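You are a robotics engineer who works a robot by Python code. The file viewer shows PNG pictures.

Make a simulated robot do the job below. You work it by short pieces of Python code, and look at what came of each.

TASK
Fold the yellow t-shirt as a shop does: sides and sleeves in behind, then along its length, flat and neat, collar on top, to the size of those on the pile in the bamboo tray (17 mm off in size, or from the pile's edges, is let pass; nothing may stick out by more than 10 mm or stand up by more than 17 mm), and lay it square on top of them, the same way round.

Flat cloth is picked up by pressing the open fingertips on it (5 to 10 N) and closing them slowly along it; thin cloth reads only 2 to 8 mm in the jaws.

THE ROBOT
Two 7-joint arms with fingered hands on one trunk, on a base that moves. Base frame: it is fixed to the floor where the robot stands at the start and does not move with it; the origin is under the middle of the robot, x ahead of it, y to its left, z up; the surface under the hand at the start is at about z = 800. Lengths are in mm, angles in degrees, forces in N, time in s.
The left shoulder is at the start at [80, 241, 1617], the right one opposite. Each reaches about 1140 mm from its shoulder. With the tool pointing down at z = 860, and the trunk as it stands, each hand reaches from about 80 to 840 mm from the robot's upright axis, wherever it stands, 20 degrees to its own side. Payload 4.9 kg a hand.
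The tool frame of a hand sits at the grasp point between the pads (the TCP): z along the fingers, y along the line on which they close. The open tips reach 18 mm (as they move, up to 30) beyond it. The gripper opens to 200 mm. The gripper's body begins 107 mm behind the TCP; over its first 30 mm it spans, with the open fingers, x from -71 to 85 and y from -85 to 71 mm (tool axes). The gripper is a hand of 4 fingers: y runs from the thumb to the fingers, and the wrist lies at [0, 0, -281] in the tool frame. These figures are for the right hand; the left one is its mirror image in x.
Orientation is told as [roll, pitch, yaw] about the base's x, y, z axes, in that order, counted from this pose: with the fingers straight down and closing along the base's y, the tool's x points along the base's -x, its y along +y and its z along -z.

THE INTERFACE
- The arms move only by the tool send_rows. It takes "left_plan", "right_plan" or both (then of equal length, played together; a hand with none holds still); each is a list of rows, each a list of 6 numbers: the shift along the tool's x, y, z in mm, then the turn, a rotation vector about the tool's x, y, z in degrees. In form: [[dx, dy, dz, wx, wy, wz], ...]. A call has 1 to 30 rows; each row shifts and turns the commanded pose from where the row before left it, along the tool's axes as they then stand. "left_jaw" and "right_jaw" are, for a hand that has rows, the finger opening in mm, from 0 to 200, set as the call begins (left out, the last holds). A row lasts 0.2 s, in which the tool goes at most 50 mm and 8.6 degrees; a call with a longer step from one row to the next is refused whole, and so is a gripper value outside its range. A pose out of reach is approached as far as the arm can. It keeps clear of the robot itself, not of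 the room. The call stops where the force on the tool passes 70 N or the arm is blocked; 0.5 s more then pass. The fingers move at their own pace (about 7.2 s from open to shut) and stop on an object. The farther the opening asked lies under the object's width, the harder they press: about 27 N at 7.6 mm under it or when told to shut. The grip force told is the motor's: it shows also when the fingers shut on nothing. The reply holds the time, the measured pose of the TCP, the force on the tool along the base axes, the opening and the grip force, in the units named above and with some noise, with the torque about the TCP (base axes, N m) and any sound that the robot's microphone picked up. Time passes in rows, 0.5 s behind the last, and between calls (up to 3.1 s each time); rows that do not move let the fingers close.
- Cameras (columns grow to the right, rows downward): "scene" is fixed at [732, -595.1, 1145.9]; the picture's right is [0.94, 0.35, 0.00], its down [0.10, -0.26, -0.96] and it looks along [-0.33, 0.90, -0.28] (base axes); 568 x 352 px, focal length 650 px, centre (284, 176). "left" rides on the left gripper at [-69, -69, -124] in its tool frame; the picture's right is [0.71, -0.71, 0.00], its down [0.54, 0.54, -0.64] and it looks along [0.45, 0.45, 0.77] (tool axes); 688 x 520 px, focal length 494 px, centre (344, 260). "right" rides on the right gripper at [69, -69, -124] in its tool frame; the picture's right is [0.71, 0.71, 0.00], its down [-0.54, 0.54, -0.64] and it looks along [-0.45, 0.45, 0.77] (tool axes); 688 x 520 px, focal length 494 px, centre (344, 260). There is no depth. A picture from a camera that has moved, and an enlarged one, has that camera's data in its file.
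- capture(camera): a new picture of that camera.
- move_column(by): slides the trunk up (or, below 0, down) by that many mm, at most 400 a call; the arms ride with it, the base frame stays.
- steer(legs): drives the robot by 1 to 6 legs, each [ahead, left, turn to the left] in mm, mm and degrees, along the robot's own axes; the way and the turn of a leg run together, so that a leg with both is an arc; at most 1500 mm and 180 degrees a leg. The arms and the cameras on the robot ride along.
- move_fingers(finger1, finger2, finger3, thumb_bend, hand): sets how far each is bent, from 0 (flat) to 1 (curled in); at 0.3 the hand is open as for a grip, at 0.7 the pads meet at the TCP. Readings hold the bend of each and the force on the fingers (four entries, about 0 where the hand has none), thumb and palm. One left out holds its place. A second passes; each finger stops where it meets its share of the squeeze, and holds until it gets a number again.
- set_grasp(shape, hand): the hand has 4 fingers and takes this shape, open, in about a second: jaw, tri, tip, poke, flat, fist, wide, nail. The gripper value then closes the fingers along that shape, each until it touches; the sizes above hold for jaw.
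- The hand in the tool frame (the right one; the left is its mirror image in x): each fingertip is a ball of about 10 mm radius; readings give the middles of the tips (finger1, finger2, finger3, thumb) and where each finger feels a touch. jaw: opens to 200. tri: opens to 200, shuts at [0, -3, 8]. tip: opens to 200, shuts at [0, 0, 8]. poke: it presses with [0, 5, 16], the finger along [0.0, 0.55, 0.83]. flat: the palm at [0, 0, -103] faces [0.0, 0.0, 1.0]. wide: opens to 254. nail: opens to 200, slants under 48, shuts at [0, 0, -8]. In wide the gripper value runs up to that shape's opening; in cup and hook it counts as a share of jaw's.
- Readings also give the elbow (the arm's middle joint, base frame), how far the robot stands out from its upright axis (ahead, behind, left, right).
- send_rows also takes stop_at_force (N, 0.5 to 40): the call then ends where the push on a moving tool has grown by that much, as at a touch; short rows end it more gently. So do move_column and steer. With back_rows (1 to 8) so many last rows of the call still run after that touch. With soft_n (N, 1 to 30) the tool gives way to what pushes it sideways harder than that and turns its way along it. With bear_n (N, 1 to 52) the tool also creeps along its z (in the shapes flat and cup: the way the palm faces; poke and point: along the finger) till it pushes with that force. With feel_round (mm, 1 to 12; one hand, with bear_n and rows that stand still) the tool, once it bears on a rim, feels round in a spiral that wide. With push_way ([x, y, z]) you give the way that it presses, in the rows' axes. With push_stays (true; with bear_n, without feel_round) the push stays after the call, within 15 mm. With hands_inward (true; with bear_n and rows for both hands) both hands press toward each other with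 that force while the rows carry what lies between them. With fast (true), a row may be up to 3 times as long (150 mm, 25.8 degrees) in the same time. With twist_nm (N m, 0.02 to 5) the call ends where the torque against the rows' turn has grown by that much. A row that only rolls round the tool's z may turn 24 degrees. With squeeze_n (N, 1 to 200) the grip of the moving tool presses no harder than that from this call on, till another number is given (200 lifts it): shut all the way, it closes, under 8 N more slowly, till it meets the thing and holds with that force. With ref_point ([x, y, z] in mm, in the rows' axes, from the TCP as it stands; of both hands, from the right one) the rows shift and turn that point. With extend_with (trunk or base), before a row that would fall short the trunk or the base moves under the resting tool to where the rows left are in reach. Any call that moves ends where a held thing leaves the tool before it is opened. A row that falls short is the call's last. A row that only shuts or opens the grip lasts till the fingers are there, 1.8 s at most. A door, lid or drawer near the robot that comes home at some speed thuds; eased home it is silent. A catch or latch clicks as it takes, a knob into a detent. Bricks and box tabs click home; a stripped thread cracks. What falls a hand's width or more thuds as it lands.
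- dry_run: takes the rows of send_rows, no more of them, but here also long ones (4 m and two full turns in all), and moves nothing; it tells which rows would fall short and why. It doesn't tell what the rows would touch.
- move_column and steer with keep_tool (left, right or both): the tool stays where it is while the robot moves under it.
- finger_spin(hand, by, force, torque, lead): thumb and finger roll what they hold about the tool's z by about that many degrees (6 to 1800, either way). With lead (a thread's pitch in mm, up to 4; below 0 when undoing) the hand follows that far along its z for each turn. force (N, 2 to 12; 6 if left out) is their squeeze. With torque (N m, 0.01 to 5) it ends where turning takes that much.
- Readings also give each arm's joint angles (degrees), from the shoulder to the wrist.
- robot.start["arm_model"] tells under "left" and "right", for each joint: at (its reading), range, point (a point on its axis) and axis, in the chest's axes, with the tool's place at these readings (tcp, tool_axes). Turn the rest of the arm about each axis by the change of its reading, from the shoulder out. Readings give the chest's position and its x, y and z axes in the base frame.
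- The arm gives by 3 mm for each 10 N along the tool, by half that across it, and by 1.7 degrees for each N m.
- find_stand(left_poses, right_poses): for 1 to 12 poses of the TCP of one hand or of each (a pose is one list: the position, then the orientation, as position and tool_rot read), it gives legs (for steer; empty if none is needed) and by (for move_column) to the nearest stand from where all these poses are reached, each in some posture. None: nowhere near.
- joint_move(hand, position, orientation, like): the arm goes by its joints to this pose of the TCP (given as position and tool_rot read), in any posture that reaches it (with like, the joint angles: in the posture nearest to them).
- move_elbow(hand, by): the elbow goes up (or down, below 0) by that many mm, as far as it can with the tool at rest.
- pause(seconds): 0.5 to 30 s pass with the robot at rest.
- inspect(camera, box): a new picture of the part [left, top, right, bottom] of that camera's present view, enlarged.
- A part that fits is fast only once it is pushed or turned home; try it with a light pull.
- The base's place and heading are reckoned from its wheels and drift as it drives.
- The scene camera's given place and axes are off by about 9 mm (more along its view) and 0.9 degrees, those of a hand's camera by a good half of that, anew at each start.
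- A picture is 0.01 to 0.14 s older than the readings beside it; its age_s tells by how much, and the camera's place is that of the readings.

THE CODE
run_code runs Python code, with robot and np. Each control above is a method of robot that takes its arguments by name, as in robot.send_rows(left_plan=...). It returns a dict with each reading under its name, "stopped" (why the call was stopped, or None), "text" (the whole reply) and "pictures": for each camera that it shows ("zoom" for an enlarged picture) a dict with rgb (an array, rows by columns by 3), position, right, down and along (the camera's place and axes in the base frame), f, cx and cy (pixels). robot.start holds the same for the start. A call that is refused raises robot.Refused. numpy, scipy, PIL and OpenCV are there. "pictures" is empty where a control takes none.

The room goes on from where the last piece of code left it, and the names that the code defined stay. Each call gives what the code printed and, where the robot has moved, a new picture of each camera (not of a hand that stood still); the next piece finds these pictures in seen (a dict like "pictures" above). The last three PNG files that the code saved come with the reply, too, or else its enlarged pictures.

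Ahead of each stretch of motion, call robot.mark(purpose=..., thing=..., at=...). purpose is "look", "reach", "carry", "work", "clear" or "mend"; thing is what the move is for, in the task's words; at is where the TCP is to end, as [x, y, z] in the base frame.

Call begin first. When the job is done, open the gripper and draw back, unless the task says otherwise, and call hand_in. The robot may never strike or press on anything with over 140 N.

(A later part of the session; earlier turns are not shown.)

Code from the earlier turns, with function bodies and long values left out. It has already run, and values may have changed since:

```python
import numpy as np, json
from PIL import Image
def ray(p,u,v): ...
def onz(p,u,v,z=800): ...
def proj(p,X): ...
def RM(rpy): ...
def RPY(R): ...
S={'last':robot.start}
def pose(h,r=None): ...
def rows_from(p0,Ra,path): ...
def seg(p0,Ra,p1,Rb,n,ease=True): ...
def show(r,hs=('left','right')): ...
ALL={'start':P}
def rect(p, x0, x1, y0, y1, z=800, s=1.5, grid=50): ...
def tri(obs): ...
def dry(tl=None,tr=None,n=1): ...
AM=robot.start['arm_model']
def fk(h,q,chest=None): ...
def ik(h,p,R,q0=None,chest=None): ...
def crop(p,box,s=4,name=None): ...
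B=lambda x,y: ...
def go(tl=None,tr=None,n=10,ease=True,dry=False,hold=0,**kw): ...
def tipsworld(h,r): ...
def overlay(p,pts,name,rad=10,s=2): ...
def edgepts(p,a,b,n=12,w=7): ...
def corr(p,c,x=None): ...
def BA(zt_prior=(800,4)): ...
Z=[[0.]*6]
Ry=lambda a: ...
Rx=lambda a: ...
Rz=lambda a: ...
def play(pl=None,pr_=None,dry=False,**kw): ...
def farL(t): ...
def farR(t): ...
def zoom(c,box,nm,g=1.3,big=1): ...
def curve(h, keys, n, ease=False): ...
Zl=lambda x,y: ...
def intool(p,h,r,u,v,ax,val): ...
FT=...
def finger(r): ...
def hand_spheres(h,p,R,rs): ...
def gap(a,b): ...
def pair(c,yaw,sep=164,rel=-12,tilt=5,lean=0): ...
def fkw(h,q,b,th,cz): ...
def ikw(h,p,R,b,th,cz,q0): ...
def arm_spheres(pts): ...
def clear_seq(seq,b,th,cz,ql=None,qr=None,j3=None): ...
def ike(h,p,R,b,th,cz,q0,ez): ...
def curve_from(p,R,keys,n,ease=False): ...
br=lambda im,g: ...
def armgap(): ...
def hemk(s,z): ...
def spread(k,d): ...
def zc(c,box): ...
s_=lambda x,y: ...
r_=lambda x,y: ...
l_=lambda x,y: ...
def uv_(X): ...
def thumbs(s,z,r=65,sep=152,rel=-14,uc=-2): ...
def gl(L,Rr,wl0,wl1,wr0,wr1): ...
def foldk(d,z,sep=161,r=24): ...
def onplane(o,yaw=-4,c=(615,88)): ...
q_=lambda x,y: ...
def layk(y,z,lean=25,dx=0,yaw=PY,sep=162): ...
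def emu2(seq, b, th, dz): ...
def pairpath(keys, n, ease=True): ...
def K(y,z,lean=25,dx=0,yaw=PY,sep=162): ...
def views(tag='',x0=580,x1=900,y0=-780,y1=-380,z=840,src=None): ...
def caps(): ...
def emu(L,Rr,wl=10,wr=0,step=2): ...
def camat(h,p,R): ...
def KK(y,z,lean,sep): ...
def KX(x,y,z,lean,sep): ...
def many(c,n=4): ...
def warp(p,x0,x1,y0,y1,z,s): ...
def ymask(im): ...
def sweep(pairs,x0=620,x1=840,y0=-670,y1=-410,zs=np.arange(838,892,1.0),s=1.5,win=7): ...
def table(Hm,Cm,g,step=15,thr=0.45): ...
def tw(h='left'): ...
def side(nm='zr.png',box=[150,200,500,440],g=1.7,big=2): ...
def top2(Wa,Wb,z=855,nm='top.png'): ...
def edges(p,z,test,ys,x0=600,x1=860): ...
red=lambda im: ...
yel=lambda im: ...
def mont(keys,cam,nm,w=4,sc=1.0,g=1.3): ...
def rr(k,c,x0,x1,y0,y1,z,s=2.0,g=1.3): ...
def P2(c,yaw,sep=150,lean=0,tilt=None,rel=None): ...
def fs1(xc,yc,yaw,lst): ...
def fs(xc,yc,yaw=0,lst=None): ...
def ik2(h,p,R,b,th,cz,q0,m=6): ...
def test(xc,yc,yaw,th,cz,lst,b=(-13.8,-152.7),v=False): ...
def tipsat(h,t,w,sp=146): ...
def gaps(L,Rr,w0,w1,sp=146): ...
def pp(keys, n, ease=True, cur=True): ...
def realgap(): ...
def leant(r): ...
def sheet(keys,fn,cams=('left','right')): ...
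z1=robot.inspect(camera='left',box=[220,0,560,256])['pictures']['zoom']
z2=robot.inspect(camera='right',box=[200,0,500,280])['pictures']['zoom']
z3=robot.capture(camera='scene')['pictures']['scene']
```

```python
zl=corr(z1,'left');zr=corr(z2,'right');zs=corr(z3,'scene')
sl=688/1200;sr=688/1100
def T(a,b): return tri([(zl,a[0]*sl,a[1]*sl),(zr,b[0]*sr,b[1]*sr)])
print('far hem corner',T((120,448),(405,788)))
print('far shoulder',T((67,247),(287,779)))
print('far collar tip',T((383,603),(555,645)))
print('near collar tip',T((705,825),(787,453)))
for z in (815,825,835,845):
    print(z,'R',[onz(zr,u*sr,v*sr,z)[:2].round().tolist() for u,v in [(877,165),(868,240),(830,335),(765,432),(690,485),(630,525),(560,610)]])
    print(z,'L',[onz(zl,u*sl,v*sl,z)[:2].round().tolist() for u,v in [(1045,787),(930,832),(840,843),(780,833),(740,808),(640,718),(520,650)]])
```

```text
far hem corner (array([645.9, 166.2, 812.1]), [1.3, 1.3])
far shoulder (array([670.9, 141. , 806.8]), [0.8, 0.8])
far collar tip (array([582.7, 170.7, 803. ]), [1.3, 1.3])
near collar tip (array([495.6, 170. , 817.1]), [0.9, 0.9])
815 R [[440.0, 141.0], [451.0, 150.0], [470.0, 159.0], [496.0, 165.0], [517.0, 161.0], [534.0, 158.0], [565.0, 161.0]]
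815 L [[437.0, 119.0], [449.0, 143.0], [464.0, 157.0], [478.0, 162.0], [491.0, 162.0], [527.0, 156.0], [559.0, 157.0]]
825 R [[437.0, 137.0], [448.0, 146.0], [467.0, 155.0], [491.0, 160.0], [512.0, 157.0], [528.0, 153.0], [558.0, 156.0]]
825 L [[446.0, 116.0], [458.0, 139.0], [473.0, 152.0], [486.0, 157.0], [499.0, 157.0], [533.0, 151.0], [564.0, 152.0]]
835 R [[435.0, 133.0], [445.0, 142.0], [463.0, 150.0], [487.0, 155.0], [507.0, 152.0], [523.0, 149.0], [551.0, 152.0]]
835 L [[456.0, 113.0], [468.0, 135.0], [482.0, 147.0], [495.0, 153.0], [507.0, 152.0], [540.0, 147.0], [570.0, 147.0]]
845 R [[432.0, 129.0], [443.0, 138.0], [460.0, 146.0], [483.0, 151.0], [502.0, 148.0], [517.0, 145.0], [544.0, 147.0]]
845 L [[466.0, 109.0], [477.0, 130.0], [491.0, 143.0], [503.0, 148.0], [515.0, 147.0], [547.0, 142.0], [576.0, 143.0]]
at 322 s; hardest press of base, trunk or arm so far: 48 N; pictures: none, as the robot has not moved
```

```python
print({k:np.round(FT[k][-1],1).tolist() for k in sorted(FT)})
def HP(h,p,yaw=0,lean=0,tilt=5,rel=-10):
    return (np.array(p,float),Rz(yaw)@Rx(-lean)@Ry(tilt if h=='left' else -tilt)@RM([0,0,rel]))
def tips_of(h,P,w,sp=146):
    p,R=P;r=w/2+10;zs_=finger(sp)[-1][1]
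    return np.round(np.array([[sp,0,zs_],[0,r,8],[-sp,0,zs_],[0,-r,8]])@R.T+p,1)
for tilt,rel in [(5,-10),(4,-10),(3,-11),(5,-8),(3,-9)]:
    a=HP('left',[636,162,827],0,18,tilt,rel);b=HP('right',[459,150,827],0,18,tilt,rel)
    print(tilt,rel,[round(gap(hand_spheres('left',*a,[sp,r]*2),hand_spheres('right',*b,[sp,r]*2))) for sp,r in [(146,30),(146,13),(115,13)]],
      [tips_of(h,P,6,115)[:,2].tolist() for h,P in (('left',a),('right',b))])
def walk(L,R,cz,b=None,th=None,every=3):
    r=S['last'];b=b or r['robot x, y, heading'][:2];th=r['robot x, y, heading'][2] if th is None else th
    q={h:np.array(r[h+'_joint angles']) for h in ('left','right')}
    n=len(L or R)
    for i in range(n):
        out=[];pts={}
        for h,P in (('left',L),('right',R)):
            if P is None: continue
            q[h],e=ik2(h,P[i][0],P[i][1],b,th,cz,q[h]);pts[h]=fkw(h,q[h],b,th,cz)[2]
            out.append(f"{h[0]} e{e:.0f} elb{np.round(pts[h][3]).astype(int).tolist()} q{np.round(q[h]).astype(int).tolist()}")
        if i%every==0 or i==n-1:
            g=''
            if L and R:
                HL=hand_spheres('left',*L[i],[146,25]*2);HR=hand_spheres('right',*R[i],[146,25]*2);aL=arm_spheres(pts['left']);aR=arm_spheres(pts['right'])
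                g=round(min(gap(aL,np.r_[HR,aR]),gap(aR,HL)))
            print(i,*out,g)
k0=list(S['k'])
L,Rr=pp([k0,[548,156,827,3,178,18,4,-10],[548,100,900,2,178,12,4,-10],[548,-30,950,1,178,0,4,-10],[548,-160,900,0,178,-12,4,-10],[548,-245,830,0,178,-20,4,-10]],30,False);S['k']=k0
for cz in (1517,1400): print(cz);walk(L,Rr,cz)
```

```text
{10: [10, 8], 28: [28, 8], 60: [60, 8], 110: [110, 8], 146: [146, -12]}
5 -10 [7, 8, 16] [[825.3, 815.3, 818.8, 823.6], [806.5, 815.7, 837.6, 823.2]]
4 -10 [5, 7, 16] [[823.4, 815.3, 820.7, 823.5], [808.4, 815.6, 835.7, 823.2]]
3 -11 [3, 6, 19] [[820.9, 815.3, 823.2, 823.5], [809.6, 815.6, 834.4, 823.2]]
5 -8 [10, 8, 10] [[826.5, 815.3, 817.6, 823.5], [807.7, 815.6, 836.4, 823.2]]
3 -9 [6, 6, 13] [[822.1, 815.3, 821.9, 823.5], [810.8, 815.5, 833.3, 823.3]]
1517
0 l e0 elb[407, 451, 1305] q[37, 62, -99, 88, 70, -80, 136] r e0 elb[497, -250, 1370] q[7, 73, -115, 104, 61, -77, 24] 118
3 l e0 elb[346, 473, 1248] q[46, 54, -102, 81, 70, -67, 121] r e0 elb[464, -143, 1319] q[-8, 66, -116, 81, 65, -79, 18] 80
6 l e0 elb[336, 474, 1238] q[47, 52, -102, 79, 71, -65, 117] r e0 elb[454, -123, 1309] q[-11, 64, -115, 76, 66, -79, 16] 72
9 l e0 elb[357, 469, 1257] q[44, 55, -102, 84, 69, -69, 125] r e0 elb[477, -174, 1333] q[-4, 68, -116, 88, 65, -80, 20] 83
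12 l e0 elb[391, 446, 1277] q[38, 58, -100, 87, 68, -74, 134] r e0 elb[492, -243, 1356] q[6, 71, -117, 100, 63, -79, 22] 97
15 l e0 elb[437, 384, 1300] q[27, 61, -97, 86, 67, -80, 143] r e0 elb[487, -344, 1381] q[19, 75, -120, 113, 60, -75, 22] 113
18 l e0 elb[468, 298, 1316] q[13, 63, -95, 78, 68, -84, 148] r e0 elb[454, -442, 1397] q[33, 77, -125, 121, 55, -67, 19] 121
21 l e0 elb[470, 189, 1320] q[-2, 64, -94, 62, 69, -84, 148] r e0 elb[400, -522, 1401] q[45, 78, -131, 122, 51, -56, 12] 120
24 l e0 elb[435, 70, 1321] q[-20, 64, -91, 38, 71, -83, 142] r e0 elb[355, -568, 1404] q[54, 79, -137, 119, 50, -44, 3] 109
27 l e26 elb[387, 2, 1310] q[-32, 61, -82, 22, 64, -80, 138] r e0 elb[322, -593, 1399] q[59, 79, -141, 113, 54, -33, -7] 98
29 l e51 elb[368, -4, 1290] q[-35, 57, -62, 22, 44, -81, 137] r e0 elb[286, -606, 1373] q[64, 75, -141, 109, 60, -31, -19] 98
1400
0 l e0 elb[421, 473, 1238] q[39, 69, -93, 96, 76, -88, 140] r e0 elb[513, -263, 1319] q[9, 81, -108, 113, 70, -84, 25] 124
3 l e0 elb[353, 508, 1173] q[49, 60, -98, 93, 73, -76, 128] r e0 elb[496, -163, 1270] q[-5, 75, -112, 94, 71, -86, 22] 84
6 l e0 elb[340, 511, 1161] q[51, 58, -98, 92, 73, -74, 125] r e0 elb[489, -145, 1260] q[-7, 74, -112, 90, 72, -87, 21] 76
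9 l e0 elb[368, 500, 1183] q[47, 61, -96, 96, 73, -78, 132] r e0 elb[504, -192, 1284] q[-1, 77, -111, 99, 72, -87, 23] 89
12 l e0 elb[407, 470, 1208] q[40, 65, -94, 97, 73, -82, 139] r e0 elb[511, -259, 1306] q[8, 79, -110, 110, 71, -86, 24] 104
15 l e0 elb[456, 404, 1237] q[28, 68, -92, 94, 74, -87, 148] r e0 elb[498, -361, 1325] q[21, 82, -111, 122, 69, -82, 23] 119
18 l e0 elb[489, 317, 1256] q[15, 71, -91, 87, 74, -91, 152] r e0 elb[455, -465, 1334] q[36, 83, -113, 130, 66, -76, 18] 126
21 l e0 elb[495, 216, 1259] q[2, 71, -92, 73, 74, -92, 153] r e0 elb[386, -552, 1328] q[50, 83, -119, 132, 61, -66, 9] 127
24 l e0 elb[477, 119, 1256] q[-12, 71, -92, 56, 74, -92, 150] r e0 elb[321, -605, 1326] q[61, 83, -124, 130, 60, -55, -2] 122
27 l e0 elb[425, 13, 1251] q[-28, 70, -91, 31, 75, -90, 141] r e0 elb[276, -631, 1323] q[67, 83, -129, 126, 63, -46, -13] 106
29 l e16 elb[395, -22, 1239] q[-34, 68, -86, 22, 71, -88, 139] r e0 elb[258, -639, 1318] q[69, 83, -132, 122, 65, -41, -20] 98
at 322 s; hardest press of base, trunk or arm so far: 48 N; pictures: none, as the robot has not moved
```

```python
print(AM['left']['range'],AM['right']['range'])
for cz,b in ((1350,None),(1400,[-8,-70]),(1440,[-8,-70])): print(cz,b);walk(L,Rr,cz,b=b,every=6)
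```

```text
[[-107.0, 107.0], [-66.0, 124.0], [-147.0, 147.0], [2.0, 147.0], [-164.0, 164.0], [-115.0, 115.0], [-172.0, 172.0]] [[-107.0, 107.0], [-66.0, 124.0], [-147.0, 147.0], [2.0, 147.0], [-164.0, 164.0], [-115.0, 115.0], [-172.0, 172.0]]
1350 None
0 l e0 elb[427, 478, 1211] q[39, 72, -90, 99, 80, -91, 142] r e0 elb[518, -267, 1298] q[9, 84, -104, 115, 75, -86, 26] 126
6 l e0 elb[345, 521, 1129] q[51, 61, -96, 97, 75, -78, 128] r e0 elb[499, -151, 1240] q[-6, 77, -110, 94, 75, -89, 22] 78
12 l e0 elb[414, 477, 1180] q[40, 68, -91, 100, 76, -86, 141] r e0 elb[516, -264, 1285] q[9, 83, -107, 113, 76, -89, 25] 107
18 l e0 elb[496, 322, 1233] q[16, 74, -89, 89, 78, -94, 154] r e0 elb[454, -471, 1304] q[37, 85, -107, 132, 71, -79, 18] 128
24 l e0 elb[488, 130, 1232] q[-10, 75, -91, 61, 77, -96, 152] r e0 elb[306, -616, 1284] q[63, 84, -118, 134, 65, -61, -3] 125
29 l e5 elb[401, -28, 1216] q[-34, 72, -90, 22, 76, -92, 138] r e0 elb[228, -652, 1268] q[74, 82, -125, 127, 69, -48, -22] 98
1400 [-8, -70]
0 l e0 elb[389, 446, 1242] q[46, 69, -94, 98, 77, -88, 135] r e0 elb[511, -265, 1313] q[0, 80, -105, 104, 72, -85, 25] 109
6 l e0 elb[311, 470, 1166] q[57, 59, -99, 92, 75, -75, 118] r e0 elb[466, -149, 1256] q[-17, 73, -109, 78, 74, -87, 17] 56
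12 l e0 elb[374, 443, 1211] q[47, 65, -95, 99, 74, -83, 133] r e0 elb[508, -262, 1298] q[-1, 78, -107, 101, 73, -87, 24] 89
18 l e0 elb[471, 310, 1253] q[24, 71, -93, 93, 74, -92, 150] r e0 elb[486, -466, 1317] q[26, 81, -110, 125, 67, -78, 22] 122
24 l e0 elb[491, 128, 1249] q[-1, 70, -94, 69, 73, -94, 152] r e0 elb[374, -628, 1300] q[52, 80, -122, 130, 57, -60, 8] 126
29 l e0 elb[444, -13, 1234] q[-21, 68, -94, 40, 73, -91, 145] r e0 elb[305, -679, 1291] q[62, 79, -131, 124, 58, -44, -7] 112
1440 [-8, -70]
0 l e0 elb[385, 440, 1265] q[46, 67, -97, 95, 75, -86, 133] r e0 elb[505, -262, 1330] q[-1, 77, -107, 101, 69, -82, 24] 106
6 l e0 elb[310, 459, 1193] q[56, 57, -101, 87, 74, -72, 115] r e0 elb[454, -142, 1273] q[-18, 70, -110, 74, 72, -84, 16] 56
12 l e0 elb[370, 436, 1235] q[47, 63, -98, 96, 72, -80, 132] r e0 elb[501, -257, 1315] q[-2, 75, -109, 98, 71, -85, 23] 87
18 l e0 elb[465, 304, 1273] q[24, 68, -95, 90, 71, -89, 148] r e0 elb[483, -462, 1338] q[26, 79, -114, 122, 63, -76, 22] 120
24 l e0 elb[482, 119, 1269] q[-2, 68, -95, 65, 71, -91, 150] r e0 elb[380, -618, 1327] q[50, 78, -126, 126, 54, -56, 8] 124
29 l e0 elb[421, -41, 1256] q[-26, 66, -93, 30, 73, -87, 140] r e0 elb[321, -666, 1322] q[59, 78, -135, 119, 55, -40, -5] 104
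at 322 s; hardest press of base, trunk or arm so far: 48 N; pictures: none, as the robot has not moved
```

```python
def PL(p,lean,yaw=0,tilt=5,rel=-9): return HP('left',p,yaw,lean,tilt,rel)
def PR(p,lean,yaw=0,tilt=3,rel=-9): return HP('right',p,yaw,lean,tilt,rel)
def st(r=None):
    r=r or S['last']
    print('elbows',r['left_elbow'],r['right_elbow'],'chest',r['chest position'],'base',r['robot x, y, heading'],leant(r))
robot.mark(purpose='reach',thing='hem corners of the yellow t-shirt',at=[636,163,827])
r=robot.move_column(by=-100);show(r);st()
L=curve('left',[PL([640,140,872],10),PL([636,163.5,848],18)],8,True);Rr=curve('right',[PR([458,132,876],10),PR([459,155,850],18)],8,True)
gaps(L,Rr,(44,46),(40,40))
r=play(L,Rr,left_jaw=40,right_jaw=40);st()
print(tw('left'),tw('right'))
zoom('left',[170,100,510,356],'a.png',1.7,big=1.3);zoom('right',[170,100,510,356],'b.png',1.5,big=1.3)
```

```text
t 324.1 stopped None
left pos [646.2, 100.4, 885.3] rot [-1.1, 6.5, -7.7] F [-0.3, -0.3, 2.2] w 44.1 gf 0.1 ff [0.1, 0.0, 0.0, 0.1, 0.1, 0.1] 
   tips [[-146.2, 0.1, -14.1], [-0.3, 32.0, 8.1], [143.5, -0.2, -10.2], [-0.2, -32.1, 7.8]] q [33.1, 66.8, -97.7, 90.1, 72.1, -86.0, 141.5]
right pos [460.3, 92.1, 885.2] rot [1.0, -6.4, -7.7] F [-0.9, 1.5, 1.0] w 46.2 gf 0.1 ff [0.1, 0.1, 0.1, 0.0, 0.0, 0.0] 
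   tips [[145.6, 0.1, -12.0], [0.3, 32.0, 8.3], [-144.4, -0.2, -11.1], [0.1, -31.9, 8.5]] q [13.1, 76.1, -114.1, 113.5, 60.2, -76.4, 26.1]
elbows [435.0, 434.0, 1234.0] [500.0, -297.0, 1292.0] chest [-1.6, 3.3, 1415.9] base [-8.4, 2.2, 0.3] []
gap [8, 9, 10, 11, 12, 10, 9, 8]
maxx 801 low [820, 822]
t 326.2 stopped None
left pos [636.0, 163.3, 846.8] rot [-18.7, 1.7, -10.1] F [0.9, -1.1, 1.4] w 39.9 gf 0.0 ff [0.0, 0.0, 0.0, 0.0, 0.0, 0.0] 
   tips [[-146.2, 0.1, -14.1], [-0.4, 29.3, 7.6], [146.1, -0.2, -14.2], [-0.6, -29.8, 8.1]] q [50.6, 59.4, -98.7, 92.1, 75.3, -74.4, 122.4]
right pos [459.1, 154.5, 849.5] rot [-17.4, -5.4, -7.7] F [-3.9, -0.1, 0.9] w 40.5 gf 0.0 ff [0.0, 0.0, 0.1, 0.1, 0.1, 0.0] 
   tips [[145.6, 0.1, -12.0], [-0.1, 29.1, 8.2], [-144.4, -0.2, -11.1], [0.0, -30.4, 8.3]] q [-7.5, 73.5, -111.2, 89.0, 73.7, -87.5, 21.4]
elbows [343.0, 514.0, 1184.0] [488.0, -143.0, 1276.0] chest [-1.8, 5.4, 1416.9] base [-8.4, 2.2, 0.3] []
[[781.1 142.1 855.8]
 [640.3 188.2 830.2]
 [493.4 193.1 864.6]
 [631.2 132.8 848.7]] [[314.9 177.7 847.2]
 [464.1 179.4 833.1]
 [601.  138.5 873.7]
 [454.8 123.3 850.7]]
at 326 s; hardest press of base, trunk or arm so far: 48 N; pictures: scene, right, left, a.png, b.png
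```

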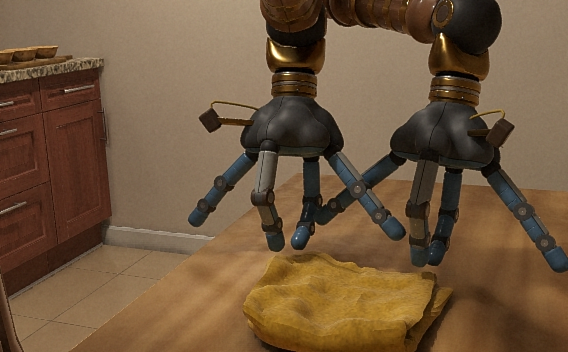

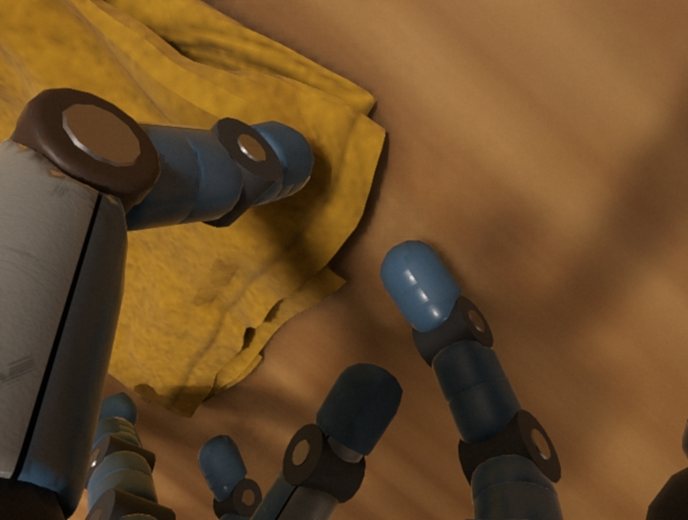

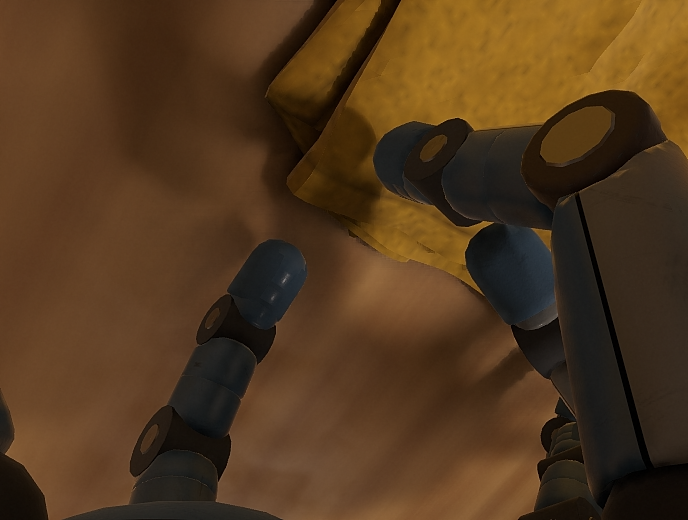

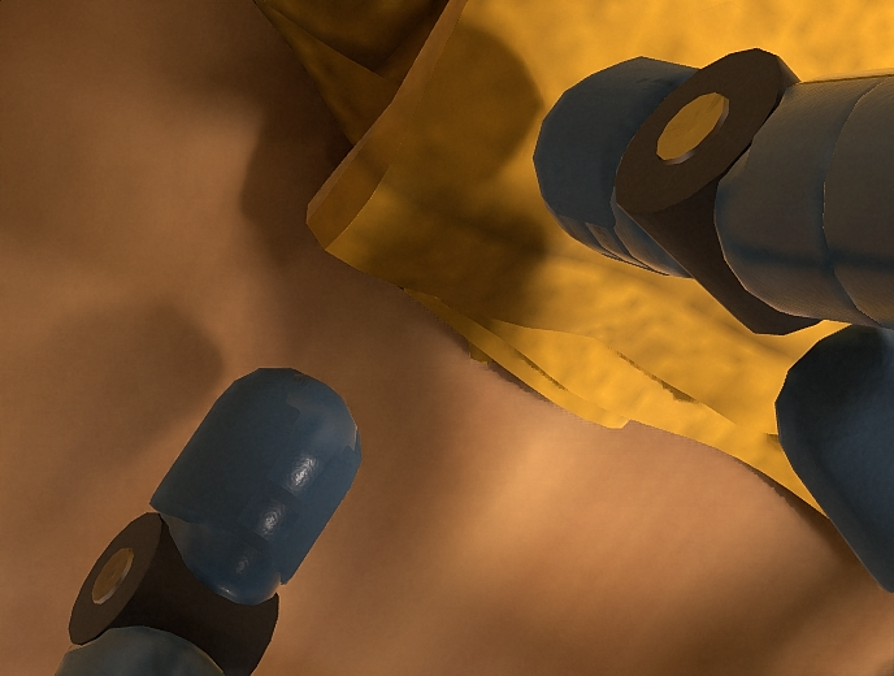

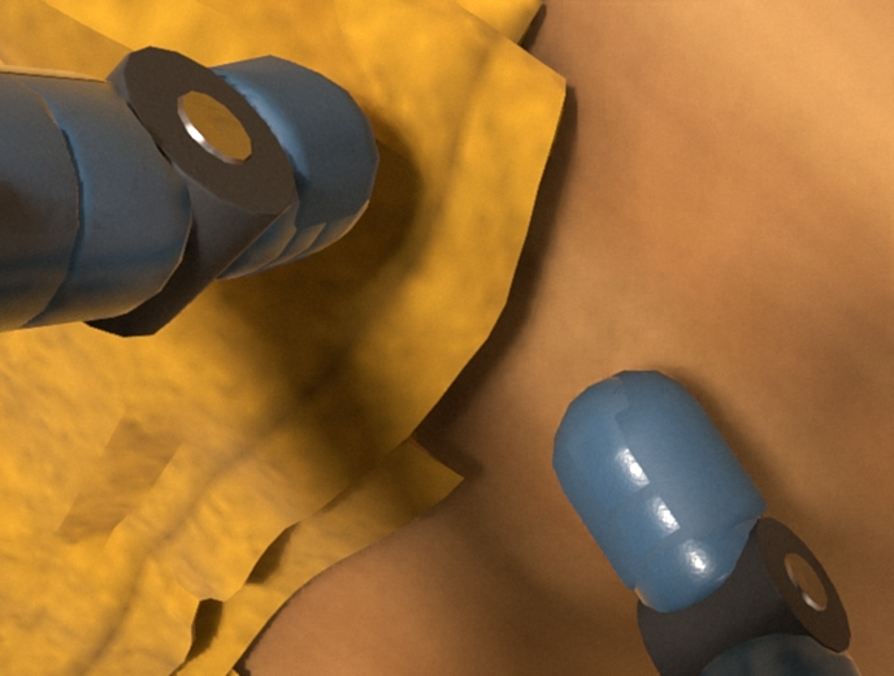

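```python
zr2=corr(robot.inspect(camera='right',box=[170,100,510,356])['pictures']['zoom'],'right');zl2=corr(robot.inspect(camera='left',box=[170,100,510,356])['pictures']['zoom'],'left')
s2=1/1.3
for nm,a,b in [('corner',(877,165),(567,82)),('kink',(830,340),(497,330)),('collar',(787,453),(464,478)),('sh',(850,97),(545,4))]:
    print(nm,tri([(zr,a[0]*sr,a[1]*sr),(zr2,b[0]*s2,b[1]*s2)]))
for nm,a,b in [('corner',(120,448),(324,250)),('corner2',(108,417),(307,210)),('collar',(383,603),(620,428))]:
    print(nm,tri([(zl,a[0]*sl,a[1]*sl),(zl2,b[0]*s2,b[1]*s2)]))
```

```text
corner (array([440. , 142. , 810.6]), [0.5, 0.5])
kink (array([468.8, 156.7, 822.3]), [0.2, 0.2])
collar (array([494.3, 169.4, 820.1]), [0.2, 0.2])
sh (array([437.2, 132.7, 799.5]), [0.1, 0.1])
corner (array([646.7, 163.5, 814.5]), [0.1, 0.1])
corner2 (array([651.4, 159.9, 813.6]), [0.2, 0.2])
collar (array([583.3, 168.6, 804.5]), [0.3, 0.3])
at 326 s; hardest press of base, trunk or arm so far: 48 N; pictures: 555_zoom.png, 556_zoom.png
```

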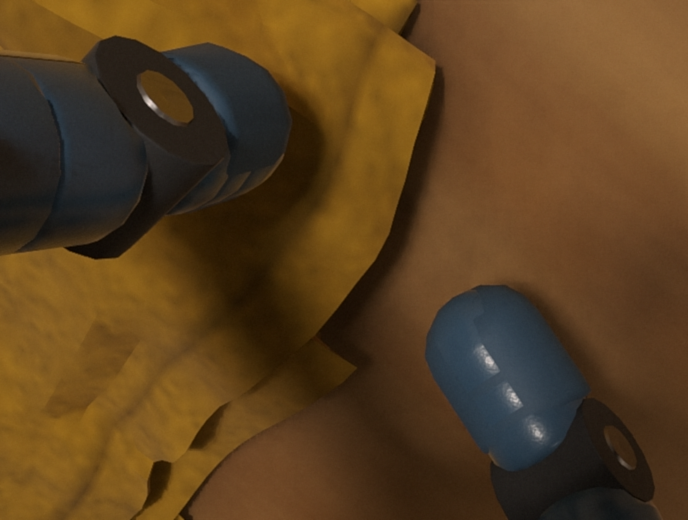

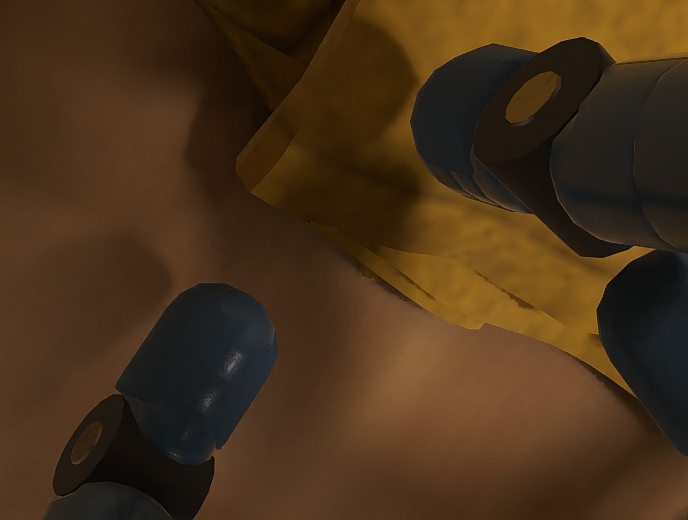

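```python
robot.mark(purpose='reach',thing='hem corners of the yellow t-shirt',at=[638,163,827])
L=curve('left',[PL([638,163,827.5],18)],4,True);Rr=curve('right',[PR([455,153,827.5],18)],4,True)
r=play(L+[L[-1]]*2,Rr+[Rr[-1]]*2);st()
print(tw('left'),tw('right'))
zoom('left',[170,100,510,356],'a.png',1.9,big=1.3);zoom('right',[170,100,510,356],'b.png',1.6,big=1.3)
```

```text
t 327.5 stopped None
left pos [637.5, 162.9, 827.5] rot [-18.8, 1.8, -10.1] F [0.9, -0.2, 1.8] w 39.9 gf 0.0 ff [0.0, 0.5, 0.1, 0.0, 0.0, 0.1] 
   tips [[-146.2, 0.1, -14.1], [-0.4, 29.3, 7.6], [146.1, -0.2, -14.2], [-0.6, -29.8, 8.1]] q [50.2, 58.0, -99.1, 89.9, 74.6, -73.4, 120.9]
right pos [455.1, 153.1, 827.5] rot [-17.3, -5.4, -7.7] F [-1.8, -0.2, 0.6] w 40.5 gf 0.0 ff [0.0, 0.0, 0.0, 0.0, 0.0, 0.1] 
   tips [[145.6, 0.1, -12.0], [-0.1, 29.1, 8.2], [-144.4, -0.2, -11.1], [0.0, -30.4, 8.3]] q [-7.9, 71.7, -112.0, 87.5, 72.1, -86.4, 21.3]
elbows [341.0, 507.0, 1174.0] [483.0, -141.0, 1262.0] chest [-2.0, 5.0, 1416.9] base [-8.4, 2.2, 0.3] []
[[782.6 141.8 836.2]
 [641.8 187.8 810.9]
 [494.9 192.8 845.6]
 [632.7 132.4 829.4]] [[310.9 176.3 825.2]
 [460.1 178.  811.1]
 [597.  137.1 851.7]
 [450.8 121.9 828.6]]
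at 328 s; hardest press of base, trunk or arm so far: 48 N; pictures: scene, right, left, a.png, b.png
```

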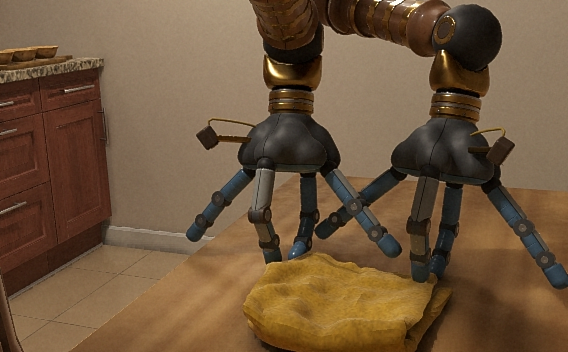

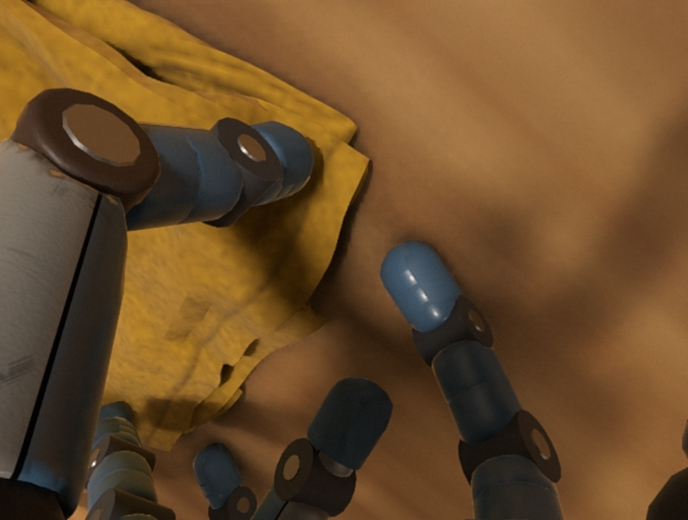

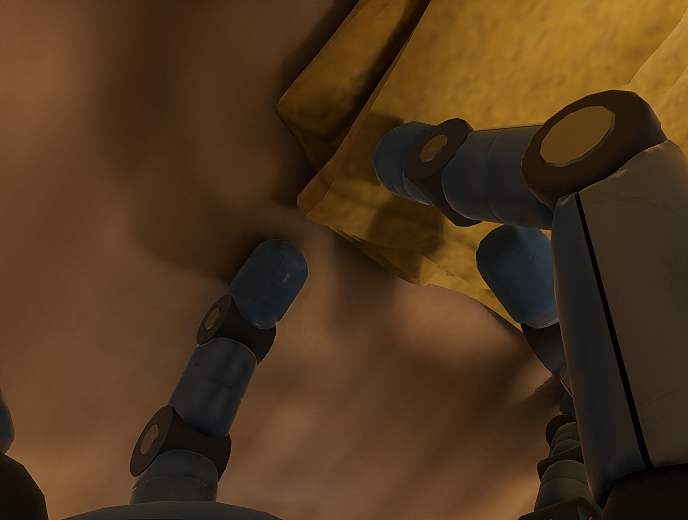

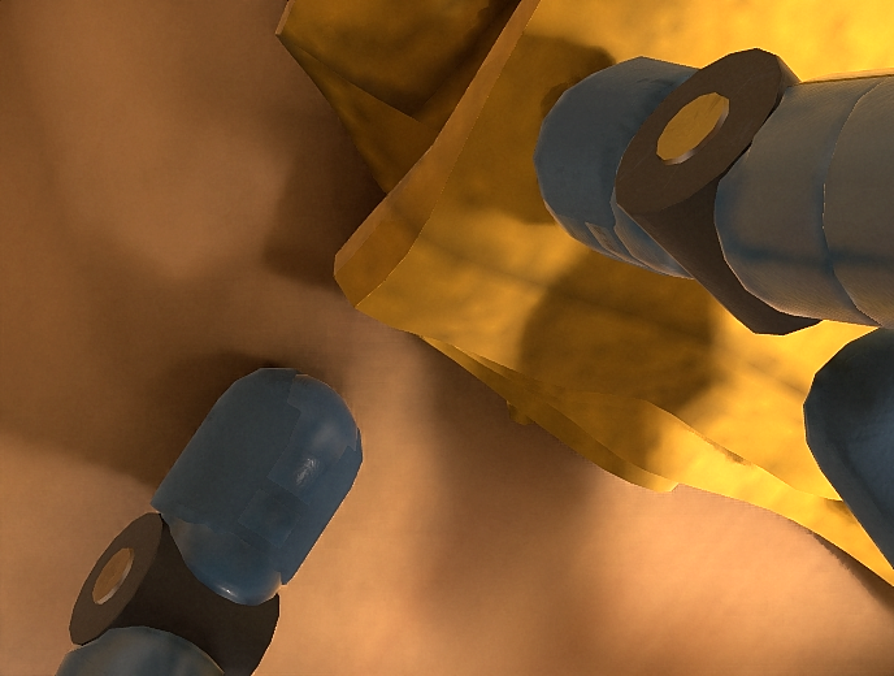

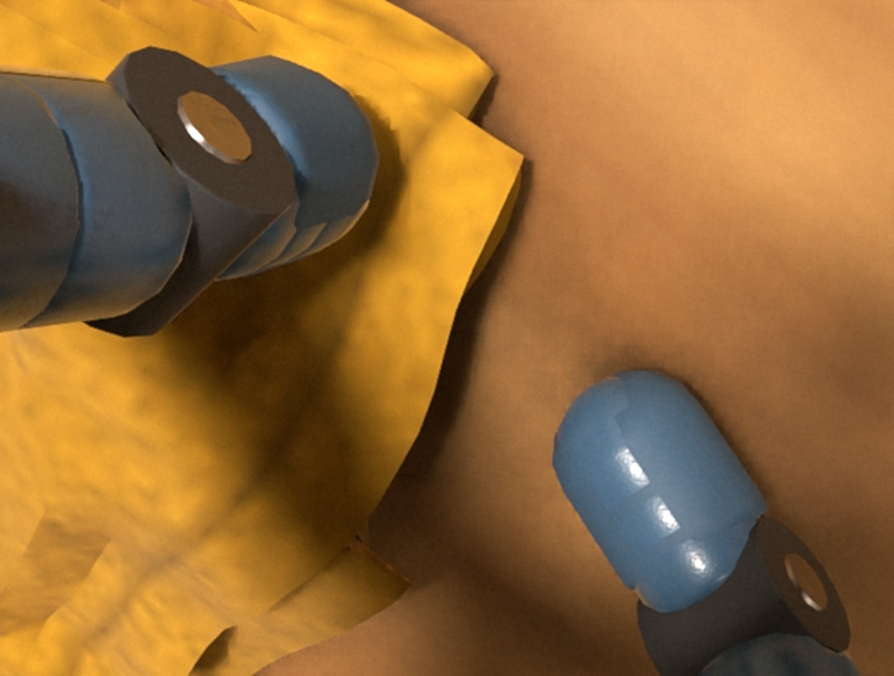

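```python
robot.mark(purpose='work',thing='pinch the hem corners of the yellow t-shirt',at=[638,162,824])
L=curve('left',[PL([637.5,161.5,823.5],10.5)],3,True);Rr=curve('right',[PR([455,152,824],11.5)],3,True)
r=play(L+[L[-1]]*2,Rr+[Rr[-1]]*2);st()
print(tw('left'),tw('right'))
zoom('left',[170,100,510,356],'a.png',1.9,big=1.3);zoom('right',[170,100,510,356],'b.png',1.6,big=1.3)
```

```text
t 329.9 stopped None
left pos [637.9, 162.3, 823.8] rot [-11.1, 3.4, -9.7] F [0.4, -1.6, 3.3] w 40.9 gf 0.1 ff [0.0, 1.2, 0.0, 0.1, 0.0, 0.0] 
   tips [[-146.2, 0.1, -14.1], [-0.2, 28.8, 7.7], [146.1, -0.2, -14.2], [-0.6, -29.8, 8.1]] q [45.9, 60.7, -100.9, 90.0, 70.9, -76.0, 127.8]
right pos [454.8, 152.1, 824.6] rot [-11.3, -5.1, -8.0] F [-1.0, 1.7, 0.2] w 40.5 gf 0.0 ff [0.0, 0.0, 0.1, 0.0, 0.0, 0.0] 
   tips [[145.6, 0.1, -12.0], [-0.1, 29.1, 8.2], [-144.4, -0.2, -11.1], [0.0, -30.4, 8.3]] q [-3.9, 71.9, -113.0, 92.5, 68.9, -81.4, 22.9]
elbows [367.0, 494.0, 1191.0] [489.0, -170.0, 1262.0] chest [-2.0, 5.0, 1416.5] base [-8.4, 2.2, 0.3] []
[[783.  140.3 828.9]
 [641.8 188.8 810.7]
 [495.4 189.2 846.4]
 [633.2 131.9 821.6]] [[310.5 174.9 823.4]
 [459.9 178.6 810.9]
 [596.5 134.2 848.3]
 [450.6 120.9 822.4]]
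at 330 s; hardest press of base, trunk or arm so far: 48 N; pictures: scene, right, left, a.png, b.png
```

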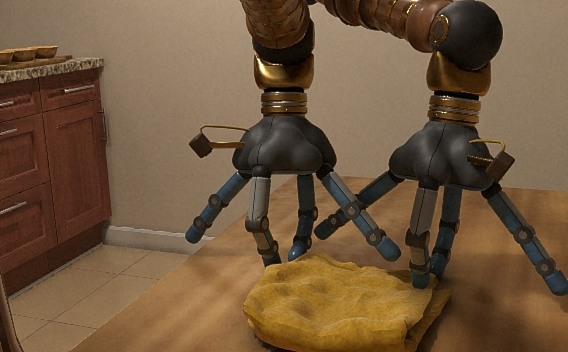

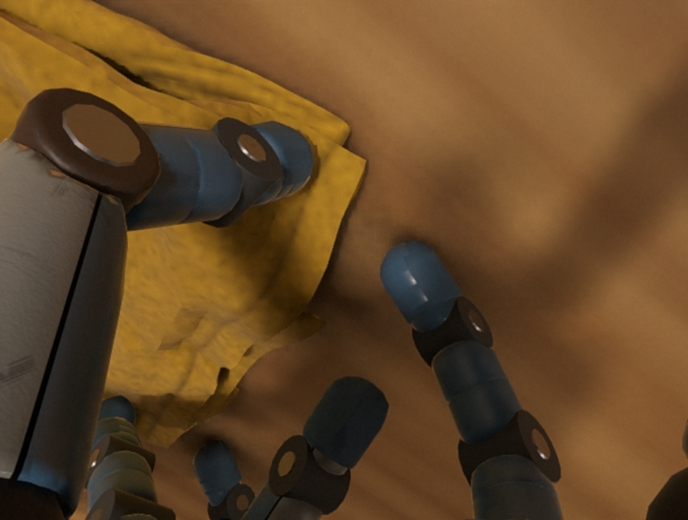

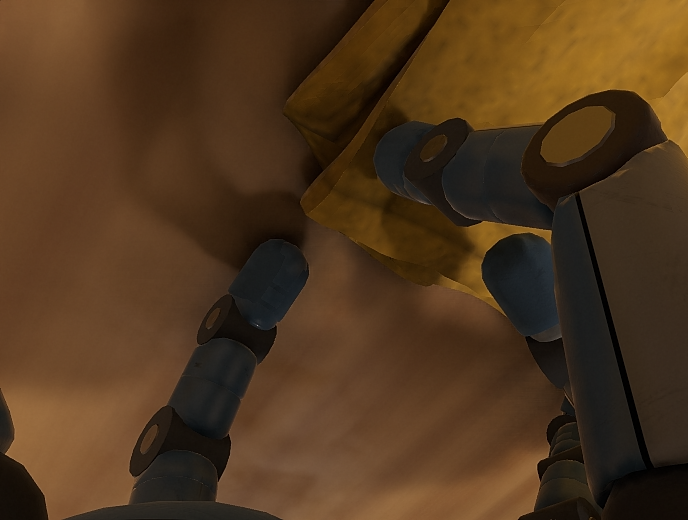

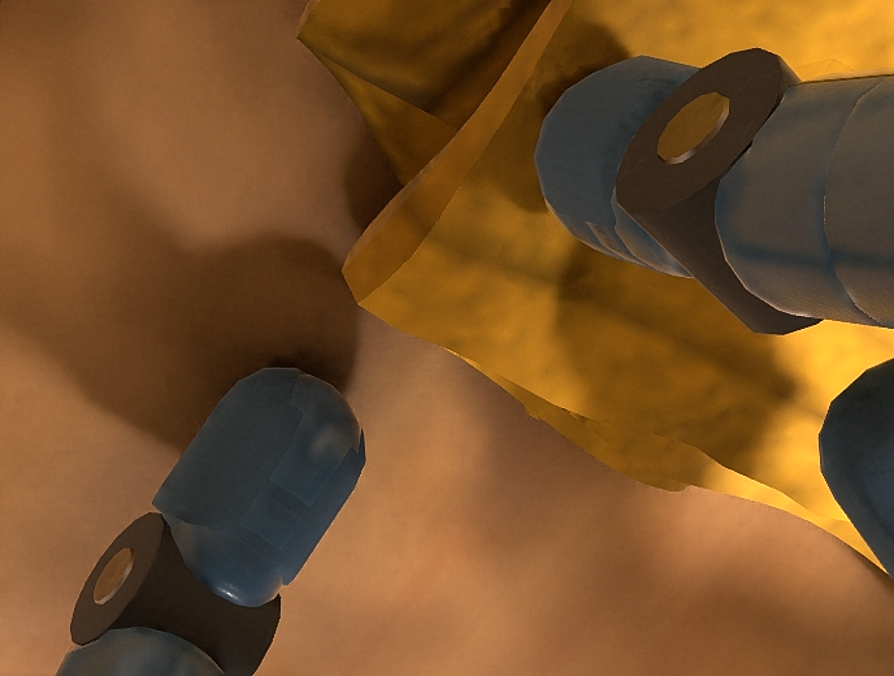

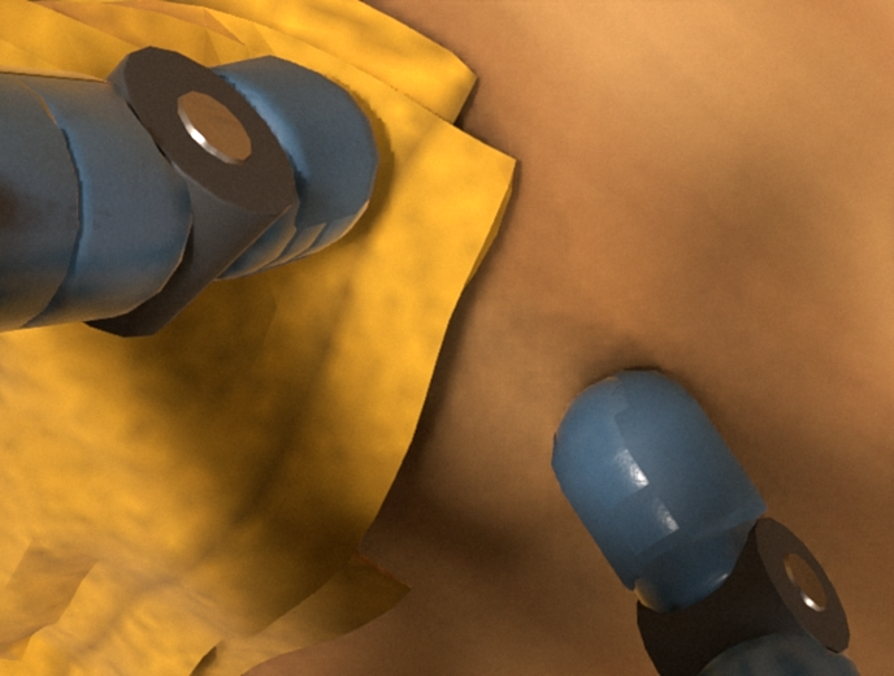

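```python
L=curve('left',[PL([637.5,161,822],3.0)],3,True);Rr=curve('right',[PR([455.5,152,822],3.5)],3,True)
r=play(L,Rr)
r=robot.send_rows(left_plan=Z*4,right_plan=Z*4,bear_n=4);show(r);print(tw('left'),tw('right'))
r=robot.send_rows(left_plan=Z*5,right_plan=Z*5,left_jaw=16,right_jaw=16);show(r)
print(tw('left'),tw('right'))
zoom('left',[170,100,510,356],'a.png',1.9,big=1.3);zoom('right',[170,100,510,356],'b.png',1.6,big=1.3)
```

```text
t 330.9 stopped None
left pos [637.2, 159.9, 823.4] rot [-4.1, 4.5, -9.1] F [2.0, -1.9, 5.3] w 39.1 gf 0.1 ff [0.0, 0.0, 0.0, 0.0, 0.1, 0.1] 
   tips [[-146.2, 0.1, -14.1], [-0.3, 32.2, 9.1], [146.1, -0.2, -14.2], [-0.6, -29.8, 8.1]] q [41.9, 62.3, -102.0, 89.9, 67.7, -79.6, 133.4]
right pos [455.2, 151.6, 822.5] rot [-2.7, -3.5, -8.9] F [-1.1, -0.6, 4.0] w 40.9 gf 0.0 ff [0.1, 0.1, 0.1, 0.1, 0.0, 0.0] 
   tips [[145.6, 0.1, -12.0], [-0.1, 29.1, 8.2], [-144.4, -0.2, -11.1], [0.0, -30.4, 8.3]] q [2.5, 70.7, -113.3, 98.1, 63.8, -75.1, 23.5]
t 331.9 stopped None
left pos [637.3, 160.1, 823.6] rot [-4.2, 4.5, -9.1] F [1.8, -1.4, 4.2] w 39.9 gf 0.1 ff [0.0, 0.1, 0.0, 0.1, 0.0, 0.0] 
   tips [[-146.2, 0.1, -14.1], [-0.1, 29.8, 8.9], [146.1, -0.2, -14.2], [-0.6, -29.8, 8.1]] q [41.9, 62.3, -101.9, 89.9, 67.7, -79.7, 133.4]
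right pos [455.4, 152.1, 822.9] rot [-2.8, -3.5, -8.9] F [-1.3, -0.4, 3.7] w 40.1 gf 0.1 ff [0.0, 0.0, 0.0, 0.0, 0.1, 0.0] 
   tips [[145.6, 0.1, -12.0], [-0.1, 29.1, 8.2], [-144.4, -0.2, -11.1], [0.0, -30.4, 8.3]] q [2.5, 70.7, -113.2, 98.1, 63.9, -75.1, 23.5]
[[782.5 138.  826.1]
 [641.1 188.9 812.6]
 [494.7 183.8 849.2]
 [632.6 130.1 817.7]] [[311.2 175.4 826. ]
 [460.5 180.3 813.3]
 [597.2 130.2 842.8]
 [451.1 121.6 816.1]]
t 334.4 stopped None
left pos [637.5, 160.7, 823.1] rot [-4.0, 4.4, -9.1] F [0.2, -1.4, 2.7] w 15.1 gf 2.4 ff [0.7, 0.0, 0.0, 0.0, 0.0, 0.1] 
   tips [[-116.9, 0.0, 4.7], [-0.4, 10.6, 4.8], [125.8, -0.2, 2.9], [-0.1, -13.1, 4.6]] q [41.9, 62.3, -102.0, 90.0, 67.5, -79.7, 133.5]
right pos [455.4, 152.2, 822.1] rot [-2.7, -3.5, -8.8] F [-2.4, 0.7, -0.4] w 14.3 gf 3.2 ff [0.0, 0.1, 0.1, 0.1, 0.1, 0.0] 
   tips [[125.3, -0.2, 2.1], [-0.3, 9.8, 5.5], [-125.9, -0.1, 1.5], [-0.3, -11.8, 6.4]] q [2.6, 70.7, -113.3, 98.1, 63.7, -75.0, 23.5]
[[752.2 142.  809.5]
 [639.1 170.8 817.6]
 [513.4 180.2 829.9]
 [635.2 147.5 819.4]] [[331.9 171.  812.4]
 [457.5 161.5 816.2]
 [579.6 132.8 828.3]
 [454.2 140.2 816.3]]
at 335 s; hardest press of base, trunk or arm so far: 48 N; pictures: scene, right, left, a.png, b.png
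```

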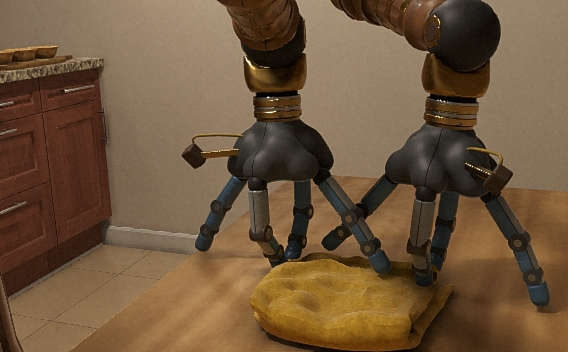

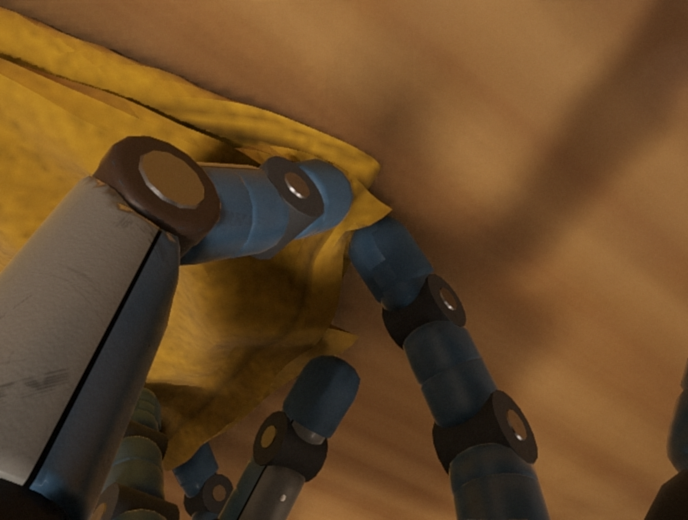

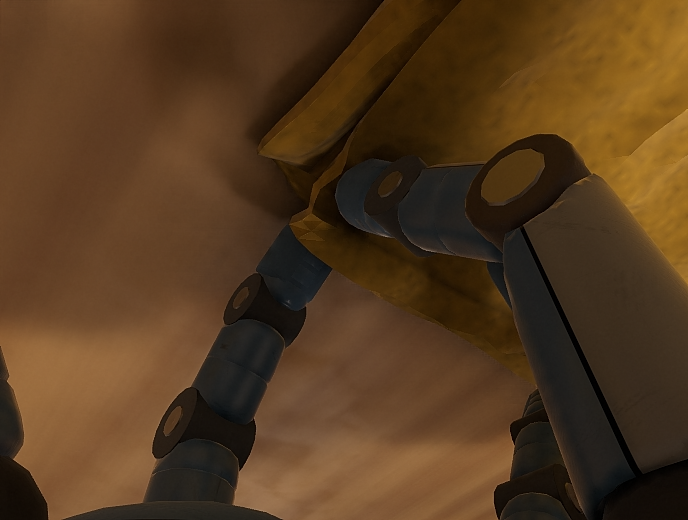

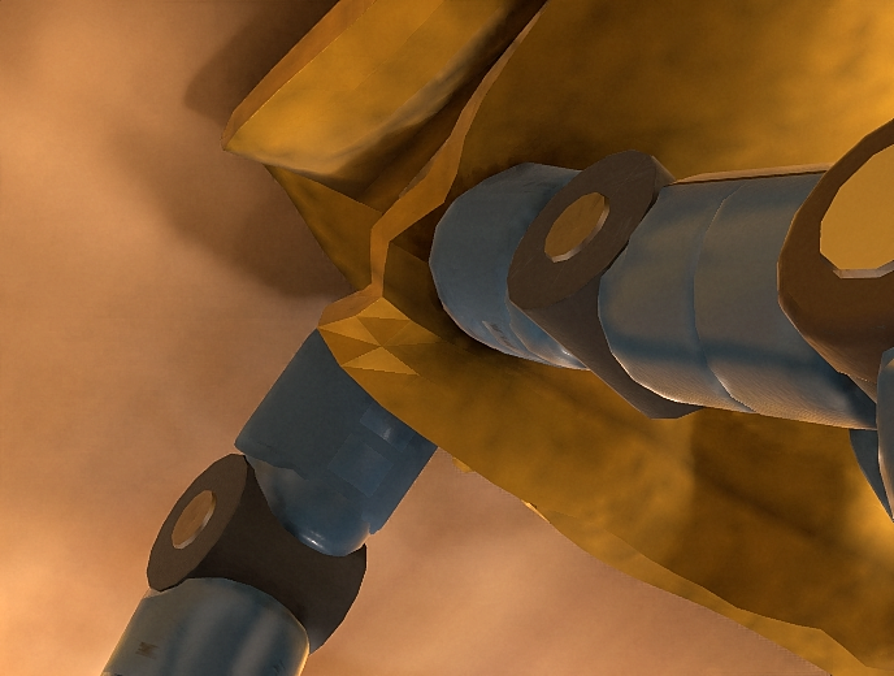

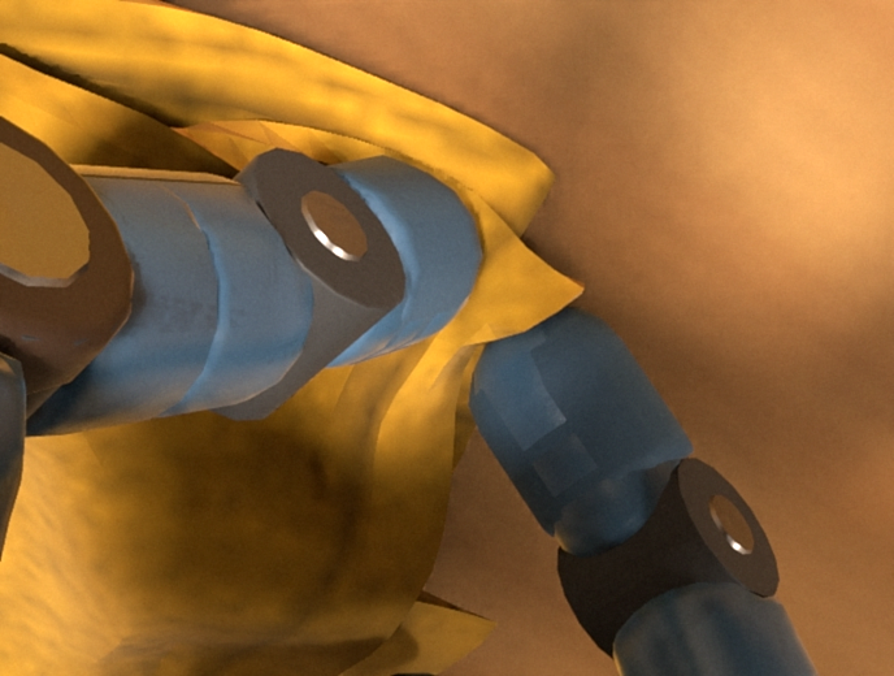

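```python
r=robot.send_rows(left_plan=Z*4,right_plan=Z*4,left_jaw=0,right_jaw=0,squeeze_n=20);show(r)
robot.mark(purpose='work',thing='open the hem half of the yellow t-shirt to refold it',at=[637,-245,828])
L=curve('left',[PL([637,156,845],4),PL([637,140,868],6)],5,True);Rr=curve('right',[PR([455.5,147,845],4),PR([455.5,131,868],6)],5,True)
r=play(L,Rr);st()
zoom('left',[170,60,510,316],'a.png',1.9,big=1.3);zoom('right',[170,60,510,316],'b.png',1.6,big=1.3)
```

```text
t 336.3 stopped None
left pos [637.4, 160.4, 822.9] rot [-4.0, 4.4, -9.1] F [0.4, -1.7, 2.1] w 14.5 gf 20.0 ff [0.7, 0.1, 0.0, 0.0, 0.0, 0.0] 
   tips [[-116.9, 0.0, 4.7], [-0.2, 8.9, 3.6], [126.0, -0.4, 1.6], [-0.2, -11.2, 4.7]] q [41.9, 62.3, -102.0, 90.0, 67.5, -79.6, 133.5]
right pos [455.4, 151.9, 822.1] rot [-2.7, -3.5, -8.8] F [-2.6, 0.2, -0.1] w 12.4 gf 19.7 ff [0.2, 0.0, 0.1, 0.0, 0.0, 0.0] 
   tips [[116.8, 0.3, 6.7], [0.0, 8.6, 4.0], [-118.8, 0.0, 4.9], [-0.4, -9.4, 5.4]] q [2.6, 70.7, -113.3, 98.1, 63.7, -75.0, 23.5]
t 337.8 stopped None
left pos [637.4, 139.7, 867.6] rot [-6.3, 4.0, -9.7] F [-0.1, 0.6, 0.2] w 14.5 gf 19.8 ff [0.0, 0.0, 0.0, 0.0, 0.1, 0.1] 
   tips [[-115.8, 0.1, 6.4], [-0.2, 8.9, 3.6], [127.5, -0.3, 2.3], [-0.2, -11.2, 4.7]] q [41.8, 64.0, -99.1, 93.9, 70.4, -81.7, 135.1]
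right pos [455.3, 131.1, 867.9] rot [-5.4, -3.7, -8.6] F [-2.0, 3.2, 0.9] w 12.4 gf 20.1 ff [0.0, 0.1, 0.0, 0.0, 0.0, 0.1] 
   tips [[114.5, 0.5, 6.3], [0.0, 8.6, 4.0], [-115.3, 0.1, 6.1], [-0.4, -9.4, 5.4]] q [4.4, 74.0, -111.3, 103.0, 67.3, -80.3, 24.1]
elbows [394.0, 481.0, 1214.0] [500.0, -231.0, 1278.0] chest [-1.6, 4.0, 1416.0] base [-8.4, 2.2, 0.3] []
at 338 s; hardest press of base, trunk or arm so far: 48 N; pictures: scene, right, left, a.png, b.png
```

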